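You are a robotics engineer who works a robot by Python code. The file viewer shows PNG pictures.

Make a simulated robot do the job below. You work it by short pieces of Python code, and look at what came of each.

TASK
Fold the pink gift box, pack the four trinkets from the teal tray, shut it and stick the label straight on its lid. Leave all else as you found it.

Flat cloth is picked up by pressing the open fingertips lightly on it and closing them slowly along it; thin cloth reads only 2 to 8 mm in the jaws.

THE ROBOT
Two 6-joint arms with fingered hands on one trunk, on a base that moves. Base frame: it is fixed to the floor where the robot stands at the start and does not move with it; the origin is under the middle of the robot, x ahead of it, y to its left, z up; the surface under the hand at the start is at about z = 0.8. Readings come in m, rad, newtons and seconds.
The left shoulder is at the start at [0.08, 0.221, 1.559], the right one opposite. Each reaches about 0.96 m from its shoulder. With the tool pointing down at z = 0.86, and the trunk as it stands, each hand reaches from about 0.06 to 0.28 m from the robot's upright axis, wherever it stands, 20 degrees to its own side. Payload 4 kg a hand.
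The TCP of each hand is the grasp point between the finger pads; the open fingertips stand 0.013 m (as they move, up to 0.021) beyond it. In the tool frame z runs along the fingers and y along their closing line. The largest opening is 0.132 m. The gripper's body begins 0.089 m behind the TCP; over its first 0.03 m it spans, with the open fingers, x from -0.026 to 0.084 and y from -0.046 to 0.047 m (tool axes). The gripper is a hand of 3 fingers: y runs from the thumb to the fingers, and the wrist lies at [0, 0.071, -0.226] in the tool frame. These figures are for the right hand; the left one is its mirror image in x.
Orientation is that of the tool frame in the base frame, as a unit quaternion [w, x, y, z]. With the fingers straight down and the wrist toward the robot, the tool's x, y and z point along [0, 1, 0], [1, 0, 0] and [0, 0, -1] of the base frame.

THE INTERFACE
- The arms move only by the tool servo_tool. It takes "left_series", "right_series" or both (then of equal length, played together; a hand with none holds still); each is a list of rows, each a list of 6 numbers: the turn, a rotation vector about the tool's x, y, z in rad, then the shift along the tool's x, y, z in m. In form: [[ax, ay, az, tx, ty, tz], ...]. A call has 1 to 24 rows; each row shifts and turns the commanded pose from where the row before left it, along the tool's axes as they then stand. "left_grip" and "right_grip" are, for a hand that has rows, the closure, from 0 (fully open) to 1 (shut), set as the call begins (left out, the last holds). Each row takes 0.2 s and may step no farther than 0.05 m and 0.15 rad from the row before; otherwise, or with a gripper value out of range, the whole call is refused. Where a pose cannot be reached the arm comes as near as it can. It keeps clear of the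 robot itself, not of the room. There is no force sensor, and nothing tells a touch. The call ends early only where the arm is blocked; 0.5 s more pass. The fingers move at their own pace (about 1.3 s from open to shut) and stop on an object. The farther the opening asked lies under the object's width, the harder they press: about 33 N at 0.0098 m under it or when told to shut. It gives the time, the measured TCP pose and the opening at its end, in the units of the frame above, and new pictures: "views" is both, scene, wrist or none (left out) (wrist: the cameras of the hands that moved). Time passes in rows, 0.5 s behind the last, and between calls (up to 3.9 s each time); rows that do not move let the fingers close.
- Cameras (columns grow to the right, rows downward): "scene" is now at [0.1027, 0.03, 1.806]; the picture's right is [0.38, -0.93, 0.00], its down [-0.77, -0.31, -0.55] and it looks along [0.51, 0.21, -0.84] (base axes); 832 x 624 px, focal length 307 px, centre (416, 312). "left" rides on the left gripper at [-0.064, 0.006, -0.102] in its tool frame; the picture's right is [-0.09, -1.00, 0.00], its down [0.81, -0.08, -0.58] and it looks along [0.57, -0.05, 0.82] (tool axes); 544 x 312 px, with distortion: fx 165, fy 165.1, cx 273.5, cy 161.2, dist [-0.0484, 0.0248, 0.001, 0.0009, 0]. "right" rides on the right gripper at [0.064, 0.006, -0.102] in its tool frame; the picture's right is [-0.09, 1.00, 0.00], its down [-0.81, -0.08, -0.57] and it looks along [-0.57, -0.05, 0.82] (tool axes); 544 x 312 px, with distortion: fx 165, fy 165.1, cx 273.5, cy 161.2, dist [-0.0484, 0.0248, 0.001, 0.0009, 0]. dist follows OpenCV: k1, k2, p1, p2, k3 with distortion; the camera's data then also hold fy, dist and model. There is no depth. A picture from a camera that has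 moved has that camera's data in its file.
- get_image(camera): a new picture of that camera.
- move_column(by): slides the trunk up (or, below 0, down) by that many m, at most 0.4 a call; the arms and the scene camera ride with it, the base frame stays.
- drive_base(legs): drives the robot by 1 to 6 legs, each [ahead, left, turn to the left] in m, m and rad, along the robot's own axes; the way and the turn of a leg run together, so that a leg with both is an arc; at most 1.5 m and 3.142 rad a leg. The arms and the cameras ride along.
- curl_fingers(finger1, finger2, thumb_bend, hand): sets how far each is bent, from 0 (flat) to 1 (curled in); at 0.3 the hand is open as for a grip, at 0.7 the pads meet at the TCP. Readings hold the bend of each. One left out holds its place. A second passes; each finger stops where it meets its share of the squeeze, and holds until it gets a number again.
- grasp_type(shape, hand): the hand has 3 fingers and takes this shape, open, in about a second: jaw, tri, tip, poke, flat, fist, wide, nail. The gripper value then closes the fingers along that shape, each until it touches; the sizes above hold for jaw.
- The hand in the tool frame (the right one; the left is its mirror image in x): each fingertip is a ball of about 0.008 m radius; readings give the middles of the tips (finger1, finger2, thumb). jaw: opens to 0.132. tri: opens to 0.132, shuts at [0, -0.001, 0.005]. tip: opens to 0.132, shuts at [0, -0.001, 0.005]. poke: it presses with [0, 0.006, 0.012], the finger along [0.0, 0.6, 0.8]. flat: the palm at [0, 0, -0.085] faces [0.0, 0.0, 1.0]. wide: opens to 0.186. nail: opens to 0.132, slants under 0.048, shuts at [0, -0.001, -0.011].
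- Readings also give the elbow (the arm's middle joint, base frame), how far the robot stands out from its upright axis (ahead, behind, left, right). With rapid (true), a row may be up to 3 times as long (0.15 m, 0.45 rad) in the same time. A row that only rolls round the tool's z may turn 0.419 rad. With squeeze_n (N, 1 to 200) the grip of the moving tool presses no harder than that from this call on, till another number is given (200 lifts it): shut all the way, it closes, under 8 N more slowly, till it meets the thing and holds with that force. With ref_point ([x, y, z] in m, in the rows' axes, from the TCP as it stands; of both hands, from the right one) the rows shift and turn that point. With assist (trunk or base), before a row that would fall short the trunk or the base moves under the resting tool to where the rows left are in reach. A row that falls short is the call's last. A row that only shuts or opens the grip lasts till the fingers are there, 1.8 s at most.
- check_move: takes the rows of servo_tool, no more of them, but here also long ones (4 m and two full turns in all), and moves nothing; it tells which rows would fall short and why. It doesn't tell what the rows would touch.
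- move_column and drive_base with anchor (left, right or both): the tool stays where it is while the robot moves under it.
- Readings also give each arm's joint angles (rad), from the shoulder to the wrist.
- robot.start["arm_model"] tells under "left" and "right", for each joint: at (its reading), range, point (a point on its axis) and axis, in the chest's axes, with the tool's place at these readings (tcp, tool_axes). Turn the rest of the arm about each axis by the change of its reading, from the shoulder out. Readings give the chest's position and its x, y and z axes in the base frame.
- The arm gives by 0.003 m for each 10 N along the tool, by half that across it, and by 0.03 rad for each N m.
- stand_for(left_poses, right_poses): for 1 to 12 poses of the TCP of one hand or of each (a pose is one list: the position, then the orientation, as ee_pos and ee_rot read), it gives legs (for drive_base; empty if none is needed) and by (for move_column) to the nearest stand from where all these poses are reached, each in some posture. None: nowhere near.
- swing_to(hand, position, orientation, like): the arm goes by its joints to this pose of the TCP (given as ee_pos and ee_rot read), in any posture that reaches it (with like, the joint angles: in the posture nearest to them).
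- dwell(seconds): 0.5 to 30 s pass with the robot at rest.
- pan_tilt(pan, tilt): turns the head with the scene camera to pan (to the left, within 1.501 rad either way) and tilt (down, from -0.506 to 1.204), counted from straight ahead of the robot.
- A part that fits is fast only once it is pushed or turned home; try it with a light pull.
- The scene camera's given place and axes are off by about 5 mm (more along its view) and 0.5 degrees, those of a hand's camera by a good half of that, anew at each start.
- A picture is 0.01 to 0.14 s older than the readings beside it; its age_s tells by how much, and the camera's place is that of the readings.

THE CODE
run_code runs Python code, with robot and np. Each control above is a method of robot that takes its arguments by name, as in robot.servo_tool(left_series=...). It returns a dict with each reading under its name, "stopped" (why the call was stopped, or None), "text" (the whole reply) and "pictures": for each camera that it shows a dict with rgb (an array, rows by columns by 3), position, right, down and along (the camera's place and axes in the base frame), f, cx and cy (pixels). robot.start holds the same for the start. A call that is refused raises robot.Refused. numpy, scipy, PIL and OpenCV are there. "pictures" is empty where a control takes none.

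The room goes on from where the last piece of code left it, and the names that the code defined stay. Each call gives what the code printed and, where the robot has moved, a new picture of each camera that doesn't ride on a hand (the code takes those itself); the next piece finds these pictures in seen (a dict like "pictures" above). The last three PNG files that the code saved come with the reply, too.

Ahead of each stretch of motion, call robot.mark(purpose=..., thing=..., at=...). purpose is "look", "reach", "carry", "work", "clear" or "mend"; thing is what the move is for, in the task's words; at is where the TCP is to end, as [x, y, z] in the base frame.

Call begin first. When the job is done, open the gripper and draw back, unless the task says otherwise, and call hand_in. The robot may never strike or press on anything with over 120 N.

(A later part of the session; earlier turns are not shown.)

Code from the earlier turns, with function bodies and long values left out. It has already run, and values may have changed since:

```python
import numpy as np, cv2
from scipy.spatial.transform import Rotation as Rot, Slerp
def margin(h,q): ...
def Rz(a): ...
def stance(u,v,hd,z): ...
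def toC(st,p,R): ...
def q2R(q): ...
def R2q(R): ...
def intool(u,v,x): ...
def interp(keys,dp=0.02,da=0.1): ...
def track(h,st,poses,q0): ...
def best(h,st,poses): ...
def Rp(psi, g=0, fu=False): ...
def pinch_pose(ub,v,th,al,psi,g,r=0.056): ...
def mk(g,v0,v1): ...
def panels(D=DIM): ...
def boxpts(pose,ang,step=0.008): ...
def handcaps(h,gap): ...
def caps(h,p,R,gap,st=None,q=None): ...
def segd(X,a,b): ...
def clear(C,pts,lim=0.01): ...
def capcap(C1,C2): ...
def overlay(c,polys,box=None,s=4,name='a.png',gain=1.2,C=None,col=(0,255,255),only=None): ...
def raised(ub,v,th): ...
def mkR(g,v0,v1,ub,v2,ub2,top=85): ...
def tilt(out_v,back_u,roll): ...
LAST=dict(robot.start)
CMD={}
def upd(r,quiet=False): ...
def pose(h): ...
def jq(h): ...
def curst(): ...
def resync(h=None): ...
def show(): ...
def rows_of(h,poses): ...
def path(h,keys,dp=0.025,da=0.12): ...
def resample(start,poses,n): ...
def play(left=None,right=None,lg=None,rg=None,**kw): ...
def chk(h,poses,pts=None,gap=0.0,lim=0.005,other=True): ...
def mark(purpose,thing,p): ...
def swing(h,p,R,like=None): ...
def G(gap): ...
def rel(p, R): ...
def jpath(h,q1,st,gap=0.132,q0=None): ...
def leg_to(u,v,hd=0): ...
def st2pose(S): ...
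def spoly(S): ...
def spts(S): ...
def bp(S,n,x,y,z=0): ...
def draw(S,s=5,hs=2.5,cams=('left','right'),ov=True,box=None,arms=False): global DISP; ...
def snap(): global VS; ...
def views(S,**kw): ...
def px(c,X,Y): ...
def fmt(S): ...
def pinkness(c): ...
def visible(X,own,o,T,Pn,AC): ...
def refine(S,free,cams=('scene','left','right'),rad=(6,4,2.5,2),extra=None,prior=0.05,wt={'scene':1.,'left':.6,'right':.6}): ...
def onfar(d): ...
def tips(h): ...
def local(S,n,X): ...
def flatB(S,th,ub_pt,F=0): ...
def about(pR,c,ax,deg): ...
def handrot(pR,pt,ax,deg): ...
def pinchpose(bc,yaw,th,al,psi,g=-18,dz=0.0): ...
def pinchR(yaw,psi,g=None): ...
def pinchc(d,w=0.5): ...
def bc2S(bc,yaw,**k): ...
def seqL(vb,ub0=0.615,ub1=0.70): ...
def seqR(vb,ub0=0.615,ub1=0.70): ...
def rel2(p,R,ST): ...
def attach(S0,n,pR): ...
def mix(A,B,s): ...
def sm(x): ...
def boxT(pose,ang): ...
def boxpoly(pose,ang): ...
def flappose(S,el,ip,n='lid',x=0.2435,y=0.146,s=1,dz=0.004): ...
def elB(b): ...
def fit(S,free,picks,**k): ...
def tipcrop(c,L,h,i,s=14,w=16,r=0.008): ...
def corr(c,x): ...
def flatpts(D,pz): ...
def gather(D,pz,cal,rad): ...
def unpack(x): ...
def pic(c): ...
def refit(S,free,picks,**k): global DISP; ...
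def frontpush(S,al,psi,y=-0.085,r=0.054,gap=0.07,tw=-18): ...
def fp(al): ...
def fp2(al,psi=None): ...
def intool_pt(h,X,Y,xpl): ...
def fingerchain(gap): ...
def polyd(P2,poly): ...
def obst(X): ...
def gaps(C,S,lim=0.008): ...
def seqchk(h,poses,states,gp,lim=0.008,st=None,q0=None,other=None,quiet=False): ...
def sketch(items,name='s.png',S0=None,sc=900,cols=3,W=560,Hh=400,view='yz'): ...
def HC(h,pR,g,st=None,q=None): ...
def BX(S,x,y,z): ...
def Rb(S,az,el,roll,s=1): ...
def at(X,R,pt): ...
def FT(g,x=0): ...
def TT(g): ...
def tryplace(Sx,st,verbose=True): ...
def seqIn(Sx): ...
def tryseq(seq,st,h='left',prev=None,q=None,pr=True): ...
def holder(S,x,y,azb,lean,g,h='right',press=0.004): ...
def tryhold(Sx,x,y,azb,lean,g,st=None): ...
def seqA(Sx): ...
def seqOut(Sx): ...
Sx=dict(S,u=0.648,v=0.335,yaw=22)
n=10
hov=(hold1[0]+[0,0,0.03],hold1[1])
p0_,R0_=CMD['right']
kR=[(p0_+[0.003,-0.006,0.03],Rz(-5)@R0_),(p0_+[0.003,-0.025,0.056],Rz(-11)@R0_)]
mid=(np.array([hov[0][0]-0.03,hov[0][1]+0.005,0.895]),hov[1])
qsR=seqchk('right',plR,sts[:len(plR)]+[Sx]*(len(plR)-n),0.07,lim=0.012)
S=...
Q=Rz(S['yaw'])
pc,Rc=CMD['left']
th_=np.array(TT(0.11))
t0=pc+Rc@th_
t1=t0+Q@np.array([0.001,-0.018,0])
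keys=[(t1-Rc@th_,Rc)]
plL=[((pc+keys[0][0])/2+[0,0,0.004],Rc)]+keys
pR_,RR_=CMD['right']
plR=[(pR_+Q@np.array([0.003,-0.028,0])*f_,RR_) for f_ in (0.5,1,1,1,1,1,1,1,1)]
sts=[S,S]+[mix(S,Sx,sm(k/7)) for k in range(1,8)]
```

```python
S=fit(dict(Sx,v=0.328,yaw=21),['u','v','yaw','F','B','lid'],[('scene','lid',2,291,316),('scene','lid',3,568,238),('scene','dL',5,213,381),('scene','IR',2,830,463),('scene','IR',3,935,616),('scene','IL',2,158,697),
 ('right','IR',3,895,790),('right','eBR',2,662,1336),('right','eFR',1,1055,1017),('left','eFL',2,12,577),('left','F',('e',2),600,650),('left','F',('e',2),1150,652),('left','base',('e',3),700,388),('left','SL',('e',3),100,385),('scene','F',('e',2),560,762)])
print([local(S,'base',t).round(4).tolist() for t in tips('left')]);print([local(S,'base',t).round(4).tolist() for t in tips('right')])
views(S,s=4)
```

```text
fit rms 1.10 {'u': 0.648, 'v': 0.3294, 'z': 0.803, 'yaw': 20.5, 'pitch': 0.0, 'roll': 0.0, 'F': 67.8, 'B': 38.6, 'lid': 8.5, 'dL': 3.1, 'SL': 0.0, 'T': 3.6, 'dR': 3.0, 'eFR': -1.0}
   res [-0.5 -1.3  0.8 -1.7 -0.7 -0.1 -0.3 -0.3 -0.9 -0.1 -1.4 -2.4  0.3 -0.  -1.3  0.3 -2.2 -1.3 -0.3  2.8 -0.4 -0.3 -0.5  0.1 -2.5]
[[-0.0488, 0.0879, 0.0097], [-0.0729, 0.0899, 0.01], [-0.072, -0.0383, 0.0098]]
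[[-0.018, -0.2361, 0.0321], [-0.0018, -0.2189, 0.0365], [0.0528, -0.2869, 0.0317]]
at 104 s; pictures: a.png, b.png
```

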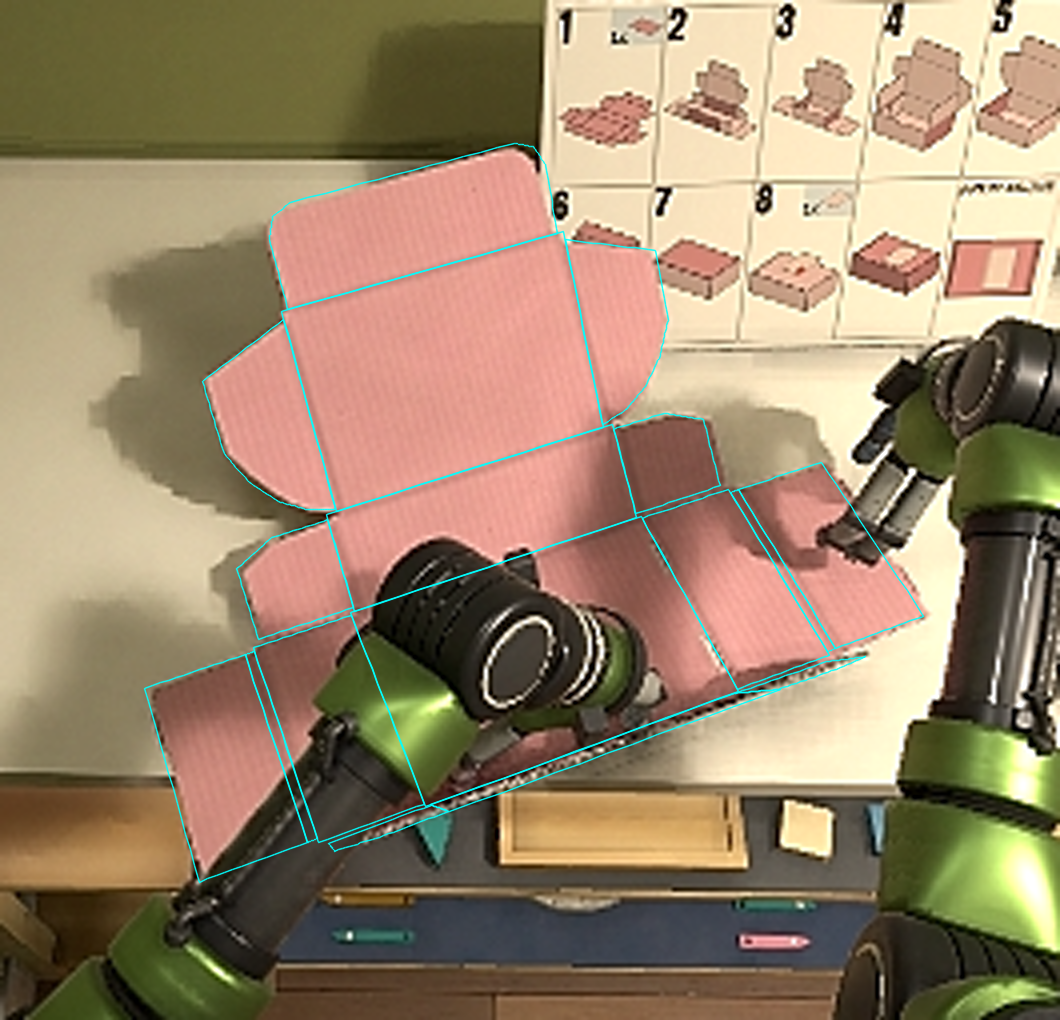

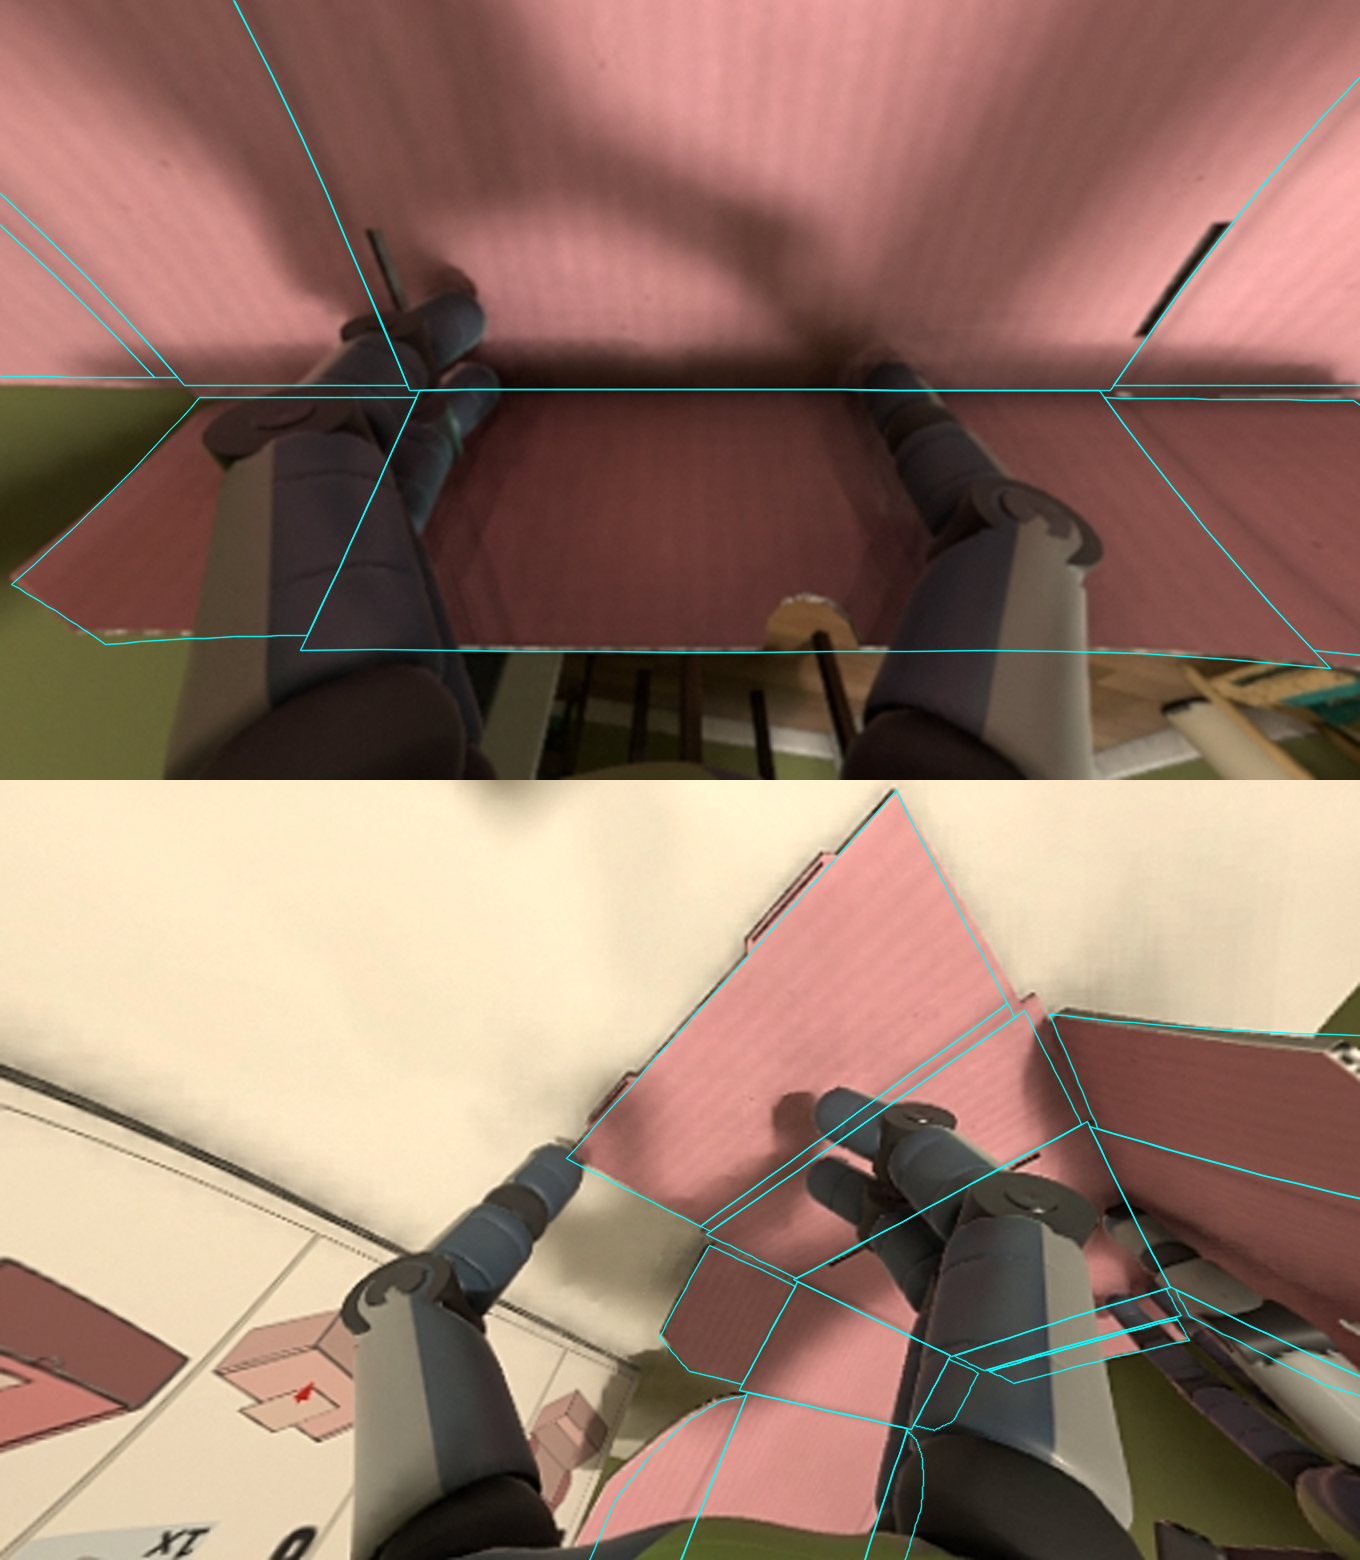

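```python
S['F']=73
from scipy.interpolate import CubicSpline,PchipInterpolator
from scipy.spatial.transform import RotationSpline
def spline(keys,dp=0.03,da=0.135,ease=True,n=None):
    P=np.array([k[0] for k in keys]);Rr=Rot.from_matrix([k[1] for k in keys])
    w=np.maximum(np.linalg.norm(np.diff(P,axis=0),axis=1)/dp,(Rr[1:]*Rr[:-1].inv()).magnitude()/da);t=np.r_[0,np.cumsum(np.maximum(w,1e-3))]
    fp_=PchipInterpolator(t,P) if len(keys)>2 else (lambda x:P[0]+(P[1]-P[0])*(np.array(x)/t[1])[:,None]);fr=RotationSpline(t,Rr) if len(keys)>2 else Slerp(t,Rr)
    tt=np.linspace(0,t[-1],400);PP=fp_(tt);RR=fr(tt)
    s=np.r_[0,np.cumsum(np.maximum(np.linalg.norm(np.diff(PP,axis=0),axis=1)/dp,(RR[1:]*RR[:-1].inv()).magnitude()/da))]
    m=n or int(np.ceil(s[-1]+(0.9 if ease else 0)));w=np.ones(m)
    if ease and m>2: w[0]=0.6;w[-1]=0.5
    ts=np.clip(np.interp(np.cumsum(w)/w.sum()*s[-1],s,tt),0,t[-1])
    return [(p,R) for p,R in zip(fp_(ts),fr(ts).as_matrix())]
def pad(a,n): return a+[a[-1]]*(n-len(a))
hold1=holder(S,0,-0.238,136,-12,0.07,press=0.0045)
plR=spline([CMD['right'],(hold1[0]+[0,0,0.012],hold1[1]),hold1],dp=0.012)
PF=flappose(S,27,8,x=0.232,y=0.14,dz=-0.001);Q=Rz(S['yaw'])
pre=(PF[0]+Q@np.array([0,0.065,0]),PF[1])
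kL=[CMD['left'],(CMD['left'][0]+Q@np.array([0.03,0.02,0.04]),Rz(-2)@CMD['left'][1]),(BX(S,0.02,0.15,0.11),Rb(S,25,55,165)),(BX(S,0.12,0.215,0.115),Rb(S,25,30,140)),pre,PF]
plL=spline(kL,dp=0.035)
gp=[max(0.05,0.11-0.02*i) for i in range(len(plL))]
qsR=seqchk('right',plR,S,0.07,lim=0.0)
qsL=seqchk('left',plL,S,gp,lim=0.014)
print([np.round(q,2).tolist() for q in qsL[::3]])
def foldpose(b,l):
    el=np.interp(b,[38,60,90,140],[27,22,14,-3]);ip=np.interp(b,[38,90,140],[8,16,14])
    return flappose(dict(S,B=b,lid=l),el,ip,x=0.232,y=0.14,dz=-0.001)
bs=np.linspace(38.6,139,15)[1:];ls=np.interp(bs,[38,120,139],[8.5,12,16])
fold=[foldpose(b,l) for b,l in zip(bs,ls)];sts=[dict(S,B=b,lid=l) for b,l in zip(bs,ls)]
seqchk('left',fold,sts,0.003,lim=0.012,q0=qsL[-1]);seqchk('right',[hold1]*len(sts),sts,0.07,lim=0.0,q0=qsR[-1])
CR=caps('right',*hold1,0.07,curst(),qsR[-1])
sketch([(S,[HC('left',PF,0.05,q=qsL[-1]),CR],v_) for v_ in('yz','xz','xy')]+[(sts[-1],[HC('left',fold[-1],0.003,q=np.array([0.2,-0.3,2,0.8,-1.6,-0.8])),CR],v_) for v_ in('yz','xz','xy')])
```

```text
right 5 rows; ikerr 0.0001 margin [1.57 1.27 0.87 2.77 0.84 0.05] max step 0.03 other (9,) q end [ 0.28  0.12  1.66  0.08 -1.1  -2.94]
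    ('th2', 'IR') rows 3-4 min -5.8 mm at 4
    ('f12', 'IR') rows 4-4 min -4.9 mm at 4
    ('f12', 'table') rows 4-4 min -2.9 mm at 4
    ('th2', 'table') rows 4-4 min -3.8 mm at 4
left 18 rows; ikerr 0.0001 margin [1.2  0.78 0.38 1.23 0.2  0.52] max step 0.26 other (9,) q end [ 0.21  0.2   1.34  1.62 -1.69  0.73]
    ('th2', 'dL') rows 15-15 min 12.9 mm at 15
[[-0.66, 0.06, 1.8, 0.39, -1.29, 2.48], [-0.44, -0.07, 2.06, 0.56, -1.31, 2.37], [-0.19, -0.3, 2.19, 0.9, -1.02, 2.09], [0.18, -0.33, 2.04, 1.46, -1.18, 1.41], [0.35, -0.11, 1.76, 1.62, -1.57, 1.04], [0.32, 0.21, 1.32, 1.62, -1.81, 0.72]]
left 14 rows; ikerr 0.0000 margin [1.66 0.7  0.53 1.27 0.17 2.19] max step 0.14 other (9,) q end [-0.03 -0.45  2.03  0.8  -1.42 -0.81]
    ('f11', 'dL') rows 0-8 min 4.0 mm at 0
    ('f12', 'dL') rows 0-13 min -0.1 mm at 0
    ('f21', 'dL') rows 0-8 min 4.4 mm at 0
    ('f22', 'dL') rows 0-13 min 0.1 mm at 0
    ('th2', 'dL') rows 0-13 min -1.4 mm at 0
    ('th0', 'eFL') rows 13-13 min 5.7 mm at 13
    ('th1', 'eFL') rows 13-13 min 7.2 mm at 13
    ('th1', 'dL') rows 13-13 min 11.7 mm at 13
right 14 rows; ikerr 0.0000 margin [1.59 1.27 0.91 2.78 0.91 0.07] max step 0.00 other (9,) q end [ 0.28  0.12  1.66  0.08 -1.1  -2.94]
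    ('f12', 'IR') rows 0-13 min -4.9 mm at 0
    ('f12', 'table') rows 0-13 min -2.9 mm at 0
    ('th2', 'IR') rows 0-13 min -5.8 mm at 0
    ('th2', 'table') rows 0-13 min -3.8 mm at 0
at 104 s; pictures: s.png
```

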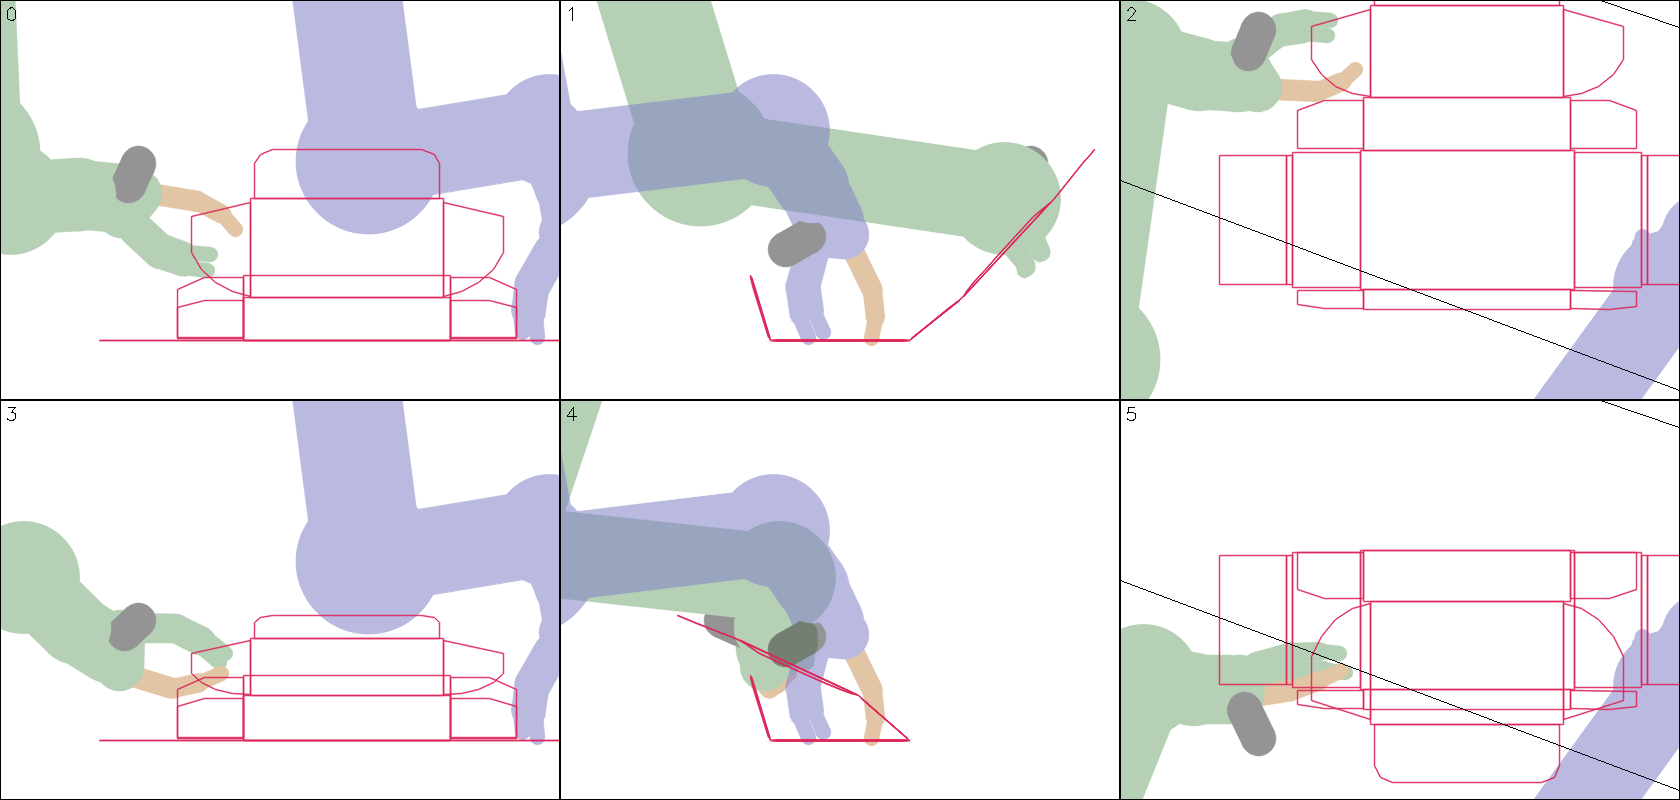

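```python
hold1=holder(S,0,-0.238,136,-12,0.07,press=0.003)
plR=spline([CMD['right'],(hold1[0]+[0,0,0.012],hold1[1]),hold1],dp=0.012)
mark('reach','back wall of the gift box',PF[0])
play(left=plL,right=pad(plR,len(plL)),lg=G(0.05))
print([local(S,'base',t).round(4).tolist() for t in tips('right')],[local(S,'lid',t).round(4).tolist() for t in tips('left')])
snap();views(S,s=4)
```

```text
left p [0.7734 0.5279 0.9101] err mm [-1.6 -1.8  0.3] deg [ 0.1 -0.2 -0.1] gap 0.0495 q [ 0.2   0.18  1.36  1.62 -1.68  0.73]
right p [0.7334 0.1117 0.8184] err mm [0.3 0.6 5.1] deg [-0.4 -0.6  0.2] gap 0.0702 q [ 0.28  0.11  1.69  0.09 -1.11 -2.95]
[[-0.0347, -0.2118, 0.0099], [-0.0183, -0.1947, 0.0142], [0.0357, -0.2633, 0.0105]] [[0.2445, 0.1504, -0.0287], [0.2205, 0.1544, -0.0274], [0.2287, 0.1235, 0.0323]]
at 109 s; pictures: scene, a.png, b.png
```

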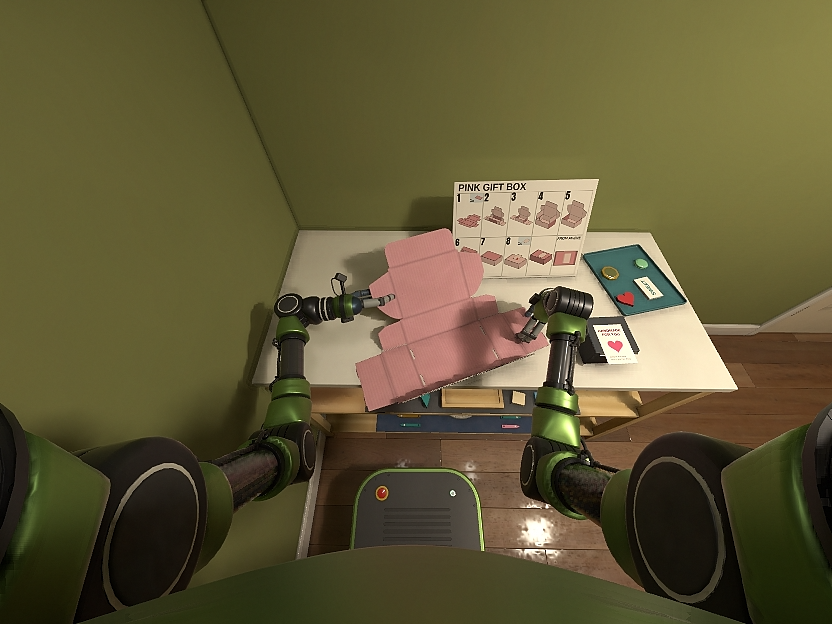

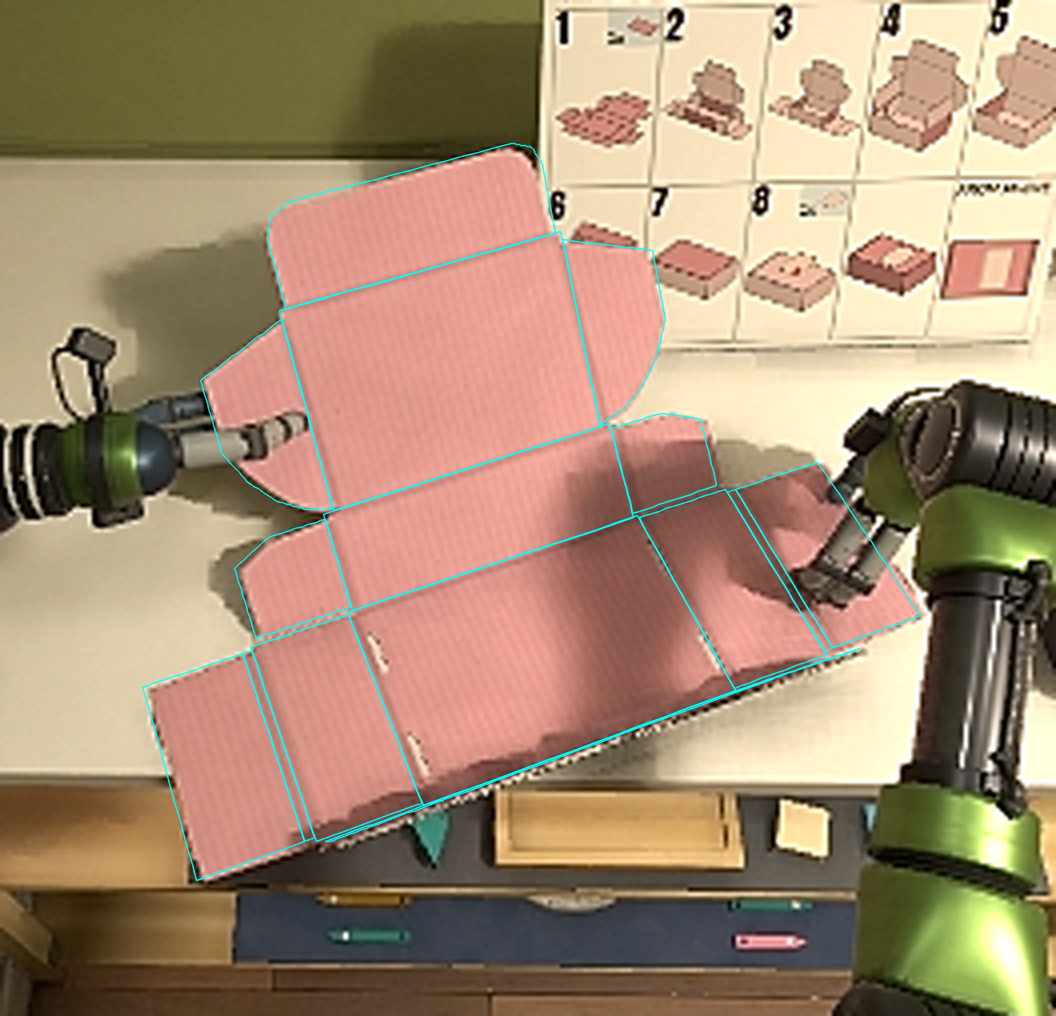

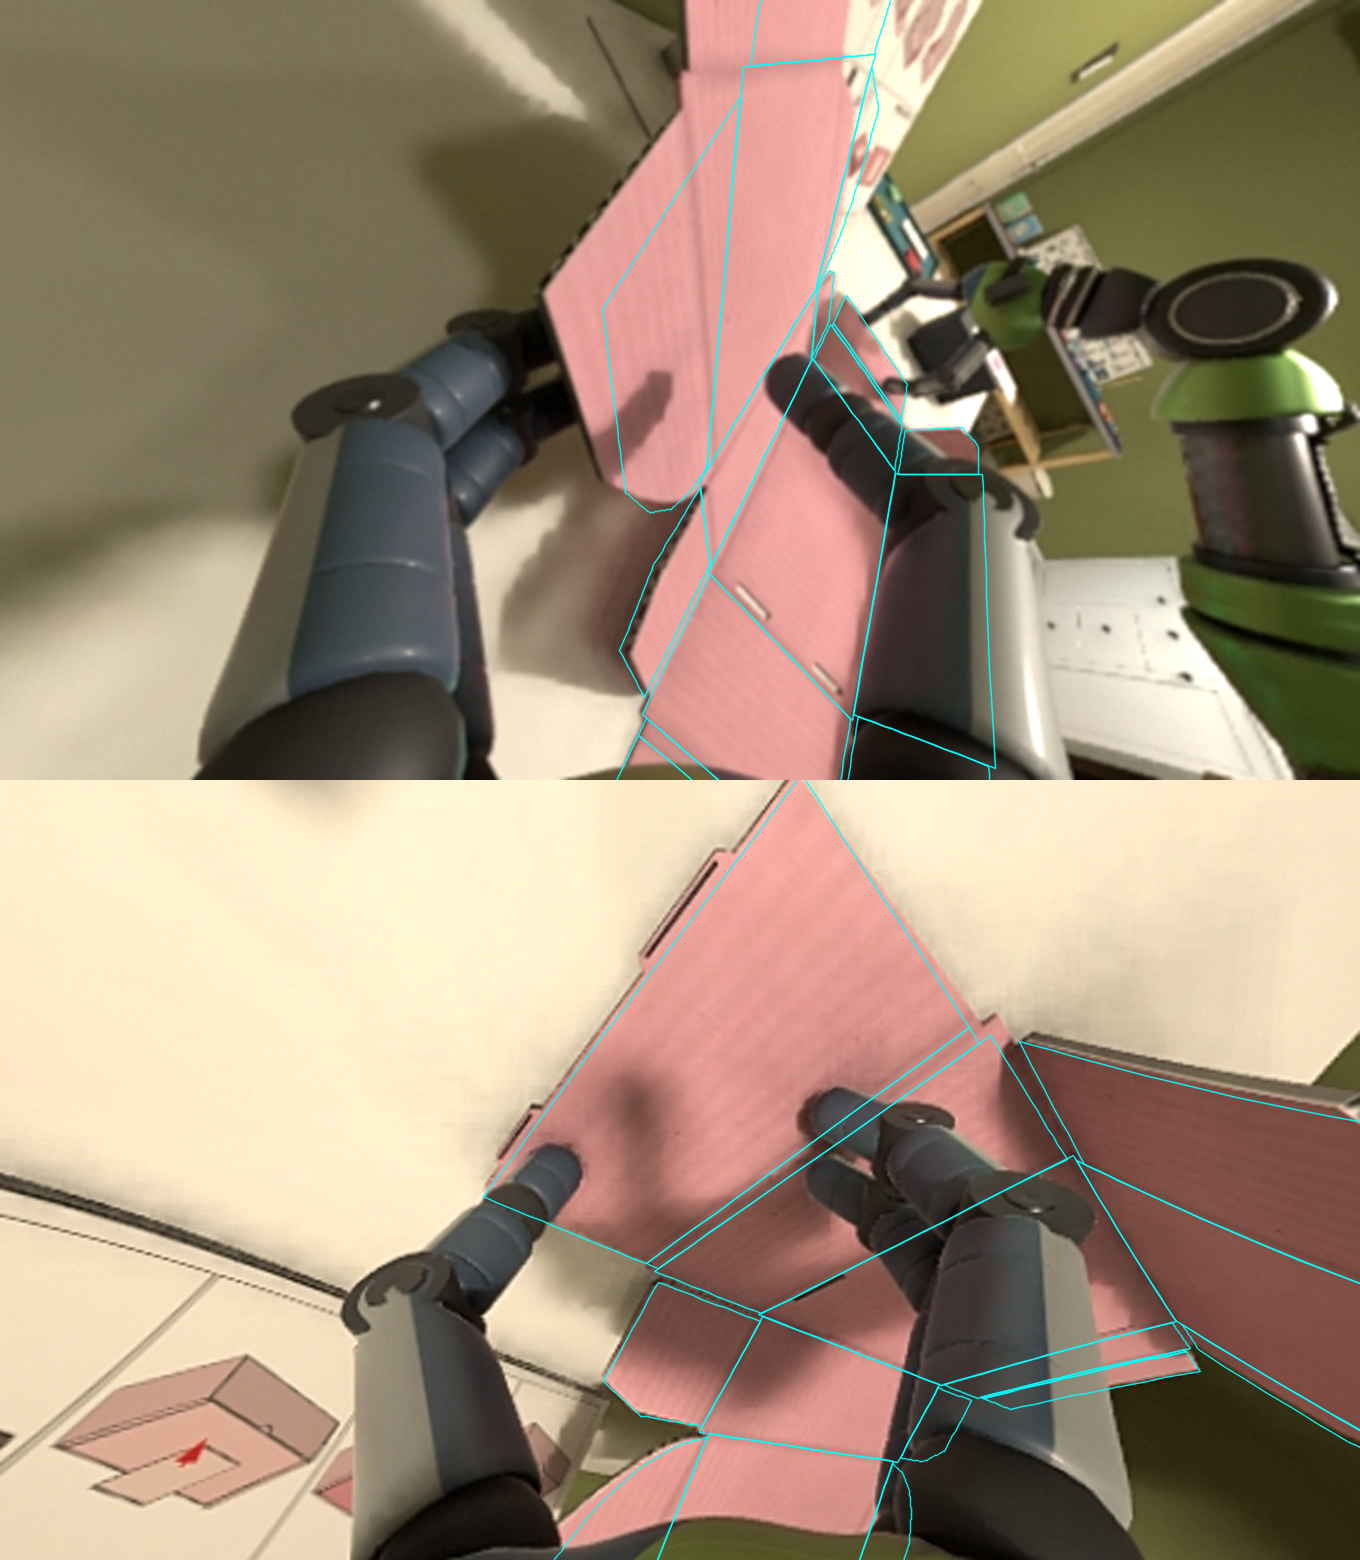

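```python
S=fit(dict(S,lid=1,B=40,F=70),['u','v','yaw','F','B','lid','dL','T'],[('scene','lid',2,282,316),('scene','lid',3,560,238),('scene','dL',5,203,381),('scene','IR',2,821,463),('scene','IL',2,147,697),('scene','IL',3,199,881),
 ('left','dL',5,543,293),('left','dL',4,602,479),('left','lid',2,682,73),('left','lid',3,848,58),('left','eBL',2,629,650),('left','dL',0,703,488),('left','T',('e',1),688,10),
 ('right','IR',2,487,1185),('right','eBR',2,604,1381),('right','eFR',1,1022,1042),('right','eFR',2,1340,1105),('scene','F',('e',2),560,762),('scene','F',('e',2),760,689),('left','eFR',2,980,448)][:-1])
print([local(S,'dL',t).round(4).tolist() for t in tips('left')])
views(S,s=4)
```

```text
fit rms 2.72 {'u': 0.6472, 'v': 0.3273, 'z': 0.803, 'yaw': 20.6, 'pitch': 0.0, 'roll': 0.0, 'F': 77.8, 'B': 39.5, 'lid': 0.5, 'dL': 0.9, 'SL': 0.0, 'T': 0.7, 'dR': 3.0, 'eFR': -1.0}
   res [-1.1 -1.3 -1.5 -1.3 -0.7 -0.5 -0.3 -0.2 -0.5 -2.2  0.2  0.2 -0.2  0.6  0.1  0.2  0.5  0.1 -1.1 -0.5 -1.1  0.1  3.4 -8.1 -0.  -2.7  3.1 -0.6 -0.  -0.2 -3.1
  0.9 13.3  3.1  3.1]
[[0.2486, 0.1516, -0.0197], [0.2246, 0.1555, -0.0215], [0.2252, 0.1256, 0.0392]]
at 109 s; pictures: a.png, b.png
```

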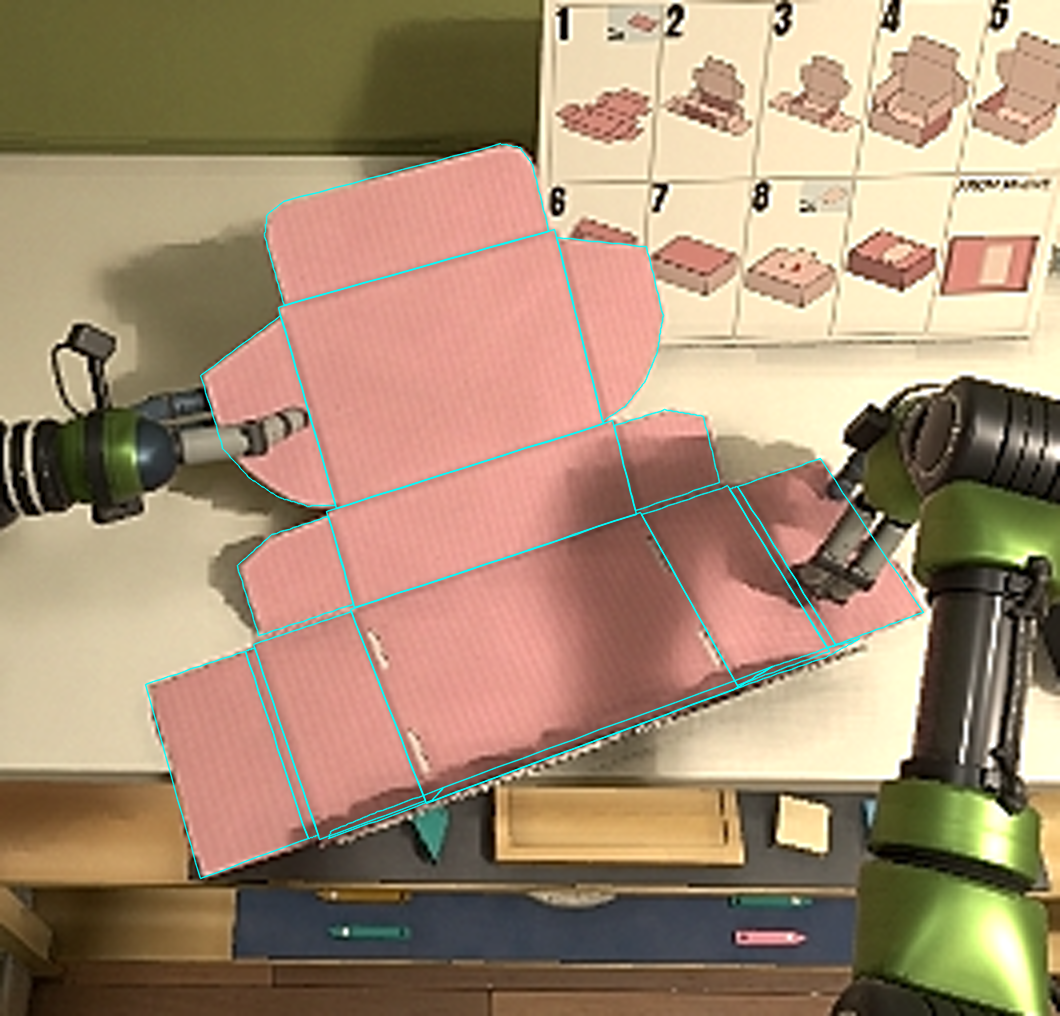

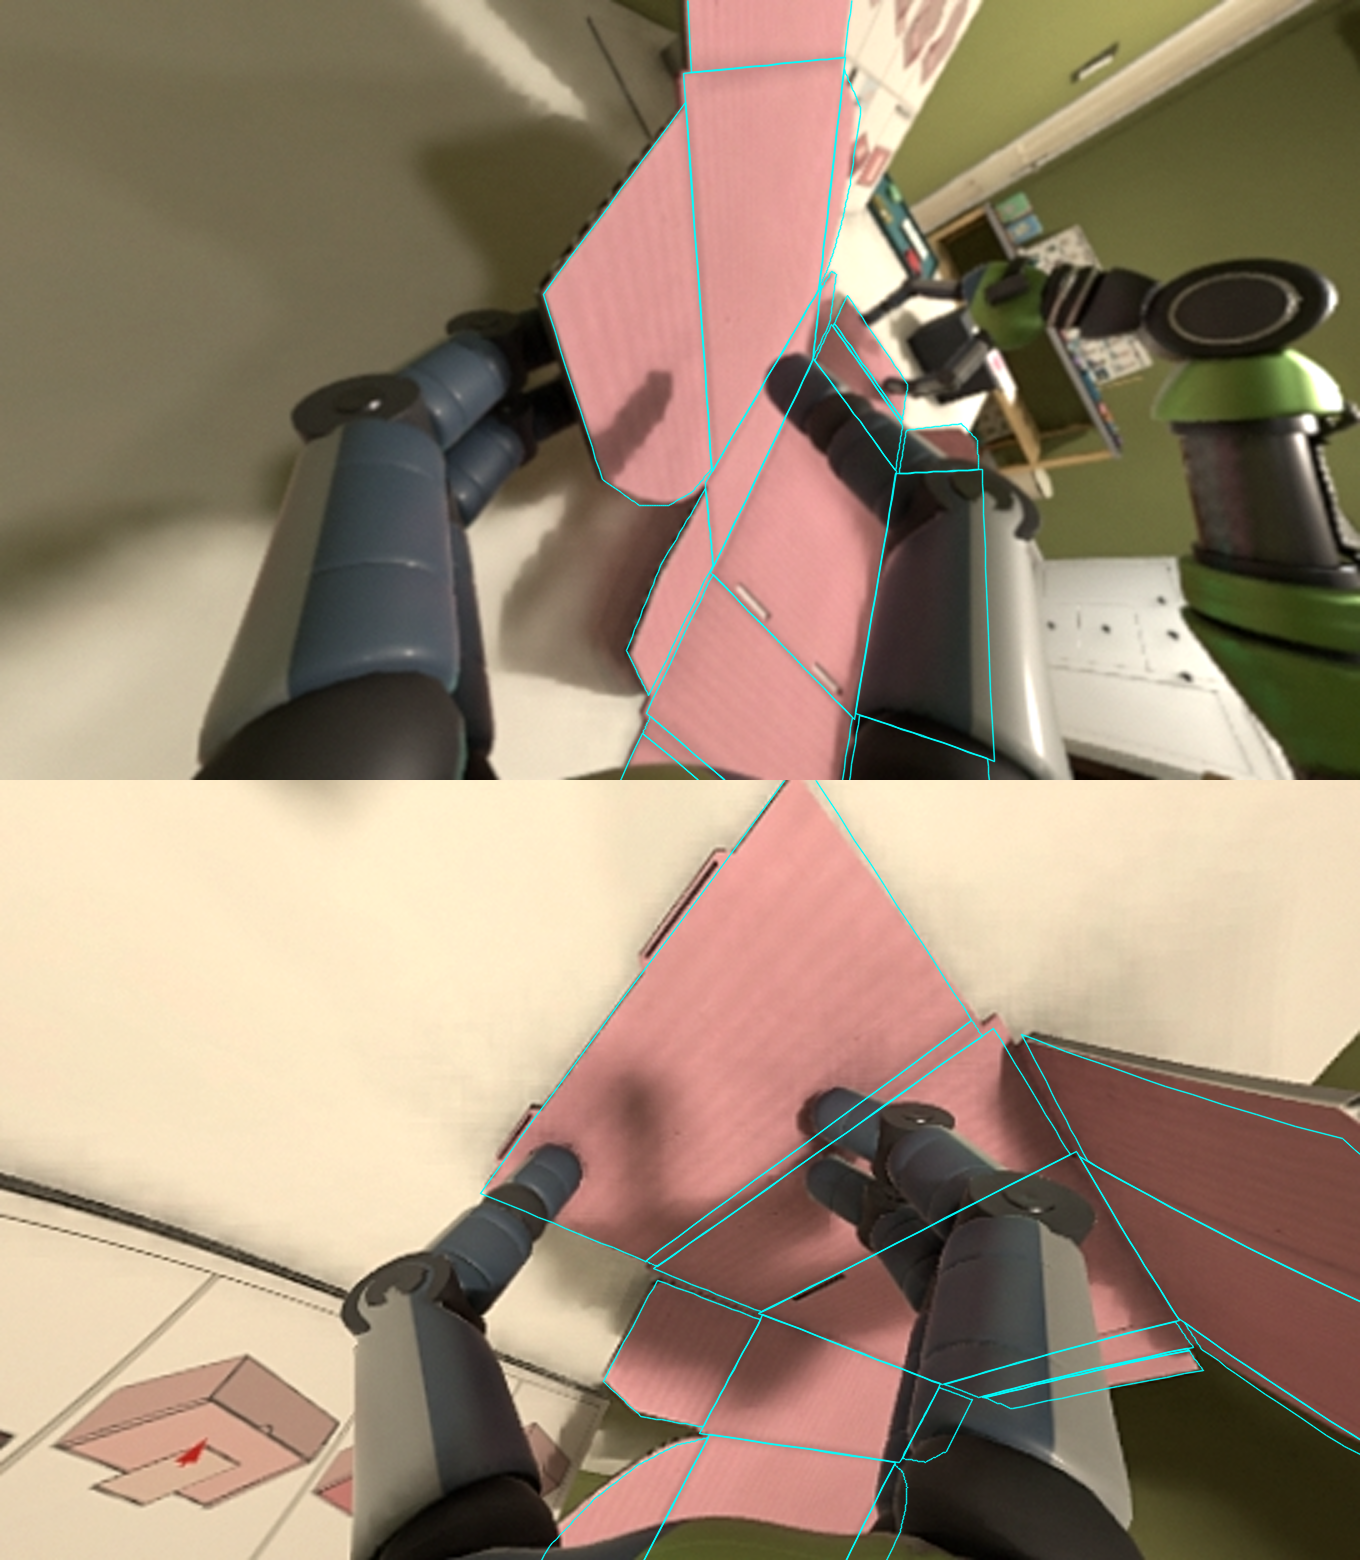

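```python
S.update(F=71,dR=0.5,eFR=0,lid=0.5)
pinchpt=local(S,'lid',pose('left')[0]+pose('left')[1]@np.array([0,0,0.004]));print(pinchpt)
e0=CMD['left'][0]-pose('left')[0]
def foldpose(b,l=0.5,dx=0.0):
    el=np.interp(b,[42,60,90,140],[27,23,14,-10]);ip=np.interp(b,[42,90,140],[8,15,7])
    return flappose(dict(S,B=b,lid=l),el,ip,x=pinchpt[0]+dx,y=pinchpt[1],dz=-0.001)
bs=[47,54,62,70,78,86,94,102,110,118,125,131,136,139]
fold=[foldpose(b,dx=np.interp(b,[42,90],[0,0.0012])) for b in bs];sts=[dict(S,B=b) for b in bs]
fold=[(p+e0*np.interp(b,[42,90],[1,0]),R) for (p,R),b in zip(fold,bs)]
qs=seqchk('left',fold,sts,0.003,lim=0.012);seqchk('right',[CMD['right']]*len(sts),sts,0.07,lim=0.015)
print([round(np.linalg.norm(a[0]-b[0]),4) for a,b in zip([CMD['left']]+fold,fold)],[round(Rot.from_matrix(a[1].T@b[1]).magnitude(),3) for a,b in zip([CMD['left']]+fold,fold)])
```

```text
[0.2311 0.1399 0.0092]
left 14 rows; ikerr 0.0000 margin [1.67 0.9  0.62 1.24 0.07 2.26] max step 0.15 other (9,) q end [ 0.03 -0.25  1.95  0.9  -1.86 -0.66]
    ('f11', 'dL') rows 0-8 min 2.8 mm at 0
    ('f12', 'dL') rows 0-13 min -1.3 mm at 13
    ('f21', 'dL') rows 0-8 min 3.3 mm at 0
    ('f22', 'dL') rows 0-13 min -1.3 mm at 13
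    ('th2', 'dL') rows 0-13 min -2.0 mm at 0
    ('th1', 'dL') rows 12-13 min 10.9 mm at 13
right 14 rows; ikerr 0.0000 margin [1.59 1.28 0.91 2.78 0.91 0.06] max step 0.00 other (9,) q end [ 0.28  0.12  1.65  0.08 -1.1  -2.94]
    ('f12', 'SR') rows 0-13 min 9.2 mm at 0
    ('f12', 'tR') rows 0-13 min 2.6 mm at 0
    ('f12', 'IR') rows 0-13 min -3.4 mm at 0
    ('f12', 'table') rows 0-13 min -1.4 mm at 0
    ('f22', 'SR') rows 0-13 min 1.6 mm at 0
    ('f22', 'tR') rows 0-13 min 1.6 mm at 0
    ('f22', 'IR') rows 0-13 min 4.0 mm at 0
    ('f22', 'table') rows 0-13 min 3.6 mm at 0
    ('th2', 'IR') rows 0-13 min -4.3 mm at 0
    ('th2', 'table') rows 0-13 min -2.3 mm at 0
[np.float64(0.0109), np.float64(0.0191), np.float64(0.0218), np.float64(0.0219), np.float64(0.0219), np.float64(0.0219), np.float64(0.0217), np.float64(0.0215), np.float64(0.0215), np.float64(0.0215), np.float64(0.0188), np.float64(0.0161), np.float64(0.0134), np.float64(0.008)] [0.022, 0.122, 0.139, 0.139, 0.138, 0.137, 0.137, 0.142, 0.143, 0.144, 0.128, 0.11, 0.092, 0.056]
at 109 s; pictures: none, as the robot has not moved
```

```python
mark('work','back wall of the gift box',fold[-1][0])
play(left=[CMD['left']],lg=1.0,squeeze_n=8)
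print(LAST['left_finger_gap'])
if LAST['left_finger_gap']<0.008:
    play(left=fold)
    snap();views(dict(S,B=139),s=4);print([local(dict(S,B=139),'dL',t).round(4).tolist() for t in tips('left')])
```

```text
left p [0.7735 0.5276 0.9104] err mm [-1.5 -2.1  0.6] deg [ 0.1 -0.2 -0.1] gap 0.0 q [ 0.2   0.18  1.36  1.62 -1.68  0.74]
right p [0.7342 0.1104 0.8182] err mm [ 1.1 -0.8  4.9] deg [-0.  -0.3  0.1] gap 0.072 q [ 0.29  0.12  1.68  0.09 -1.12 -2.95]
0.0
left p [0.5568 0.4473 0.9062] err mm [-2.2 -0.8  1.1] deg [-0.2  0.  -0.4] gap 0.0 q [ 0.03 -0.26  1.96  0.9  -1.86 -0.66]
right p [0.7327 0.1104 0.8185] err mm [-0.4 -0.7  5.2] deg [-0.  -0.5  0.2] gap 0.0638 q [ 0.29  0.11  1.68  0.09 -1.11 -2.95]
[[0.2463, 0.1356, -0.0049], [0.2225, 0.1404, -0.0066], [0.2345, 0.1417, 0.0089]]
at 114 s; pictures: scene, a.png, b.png
```

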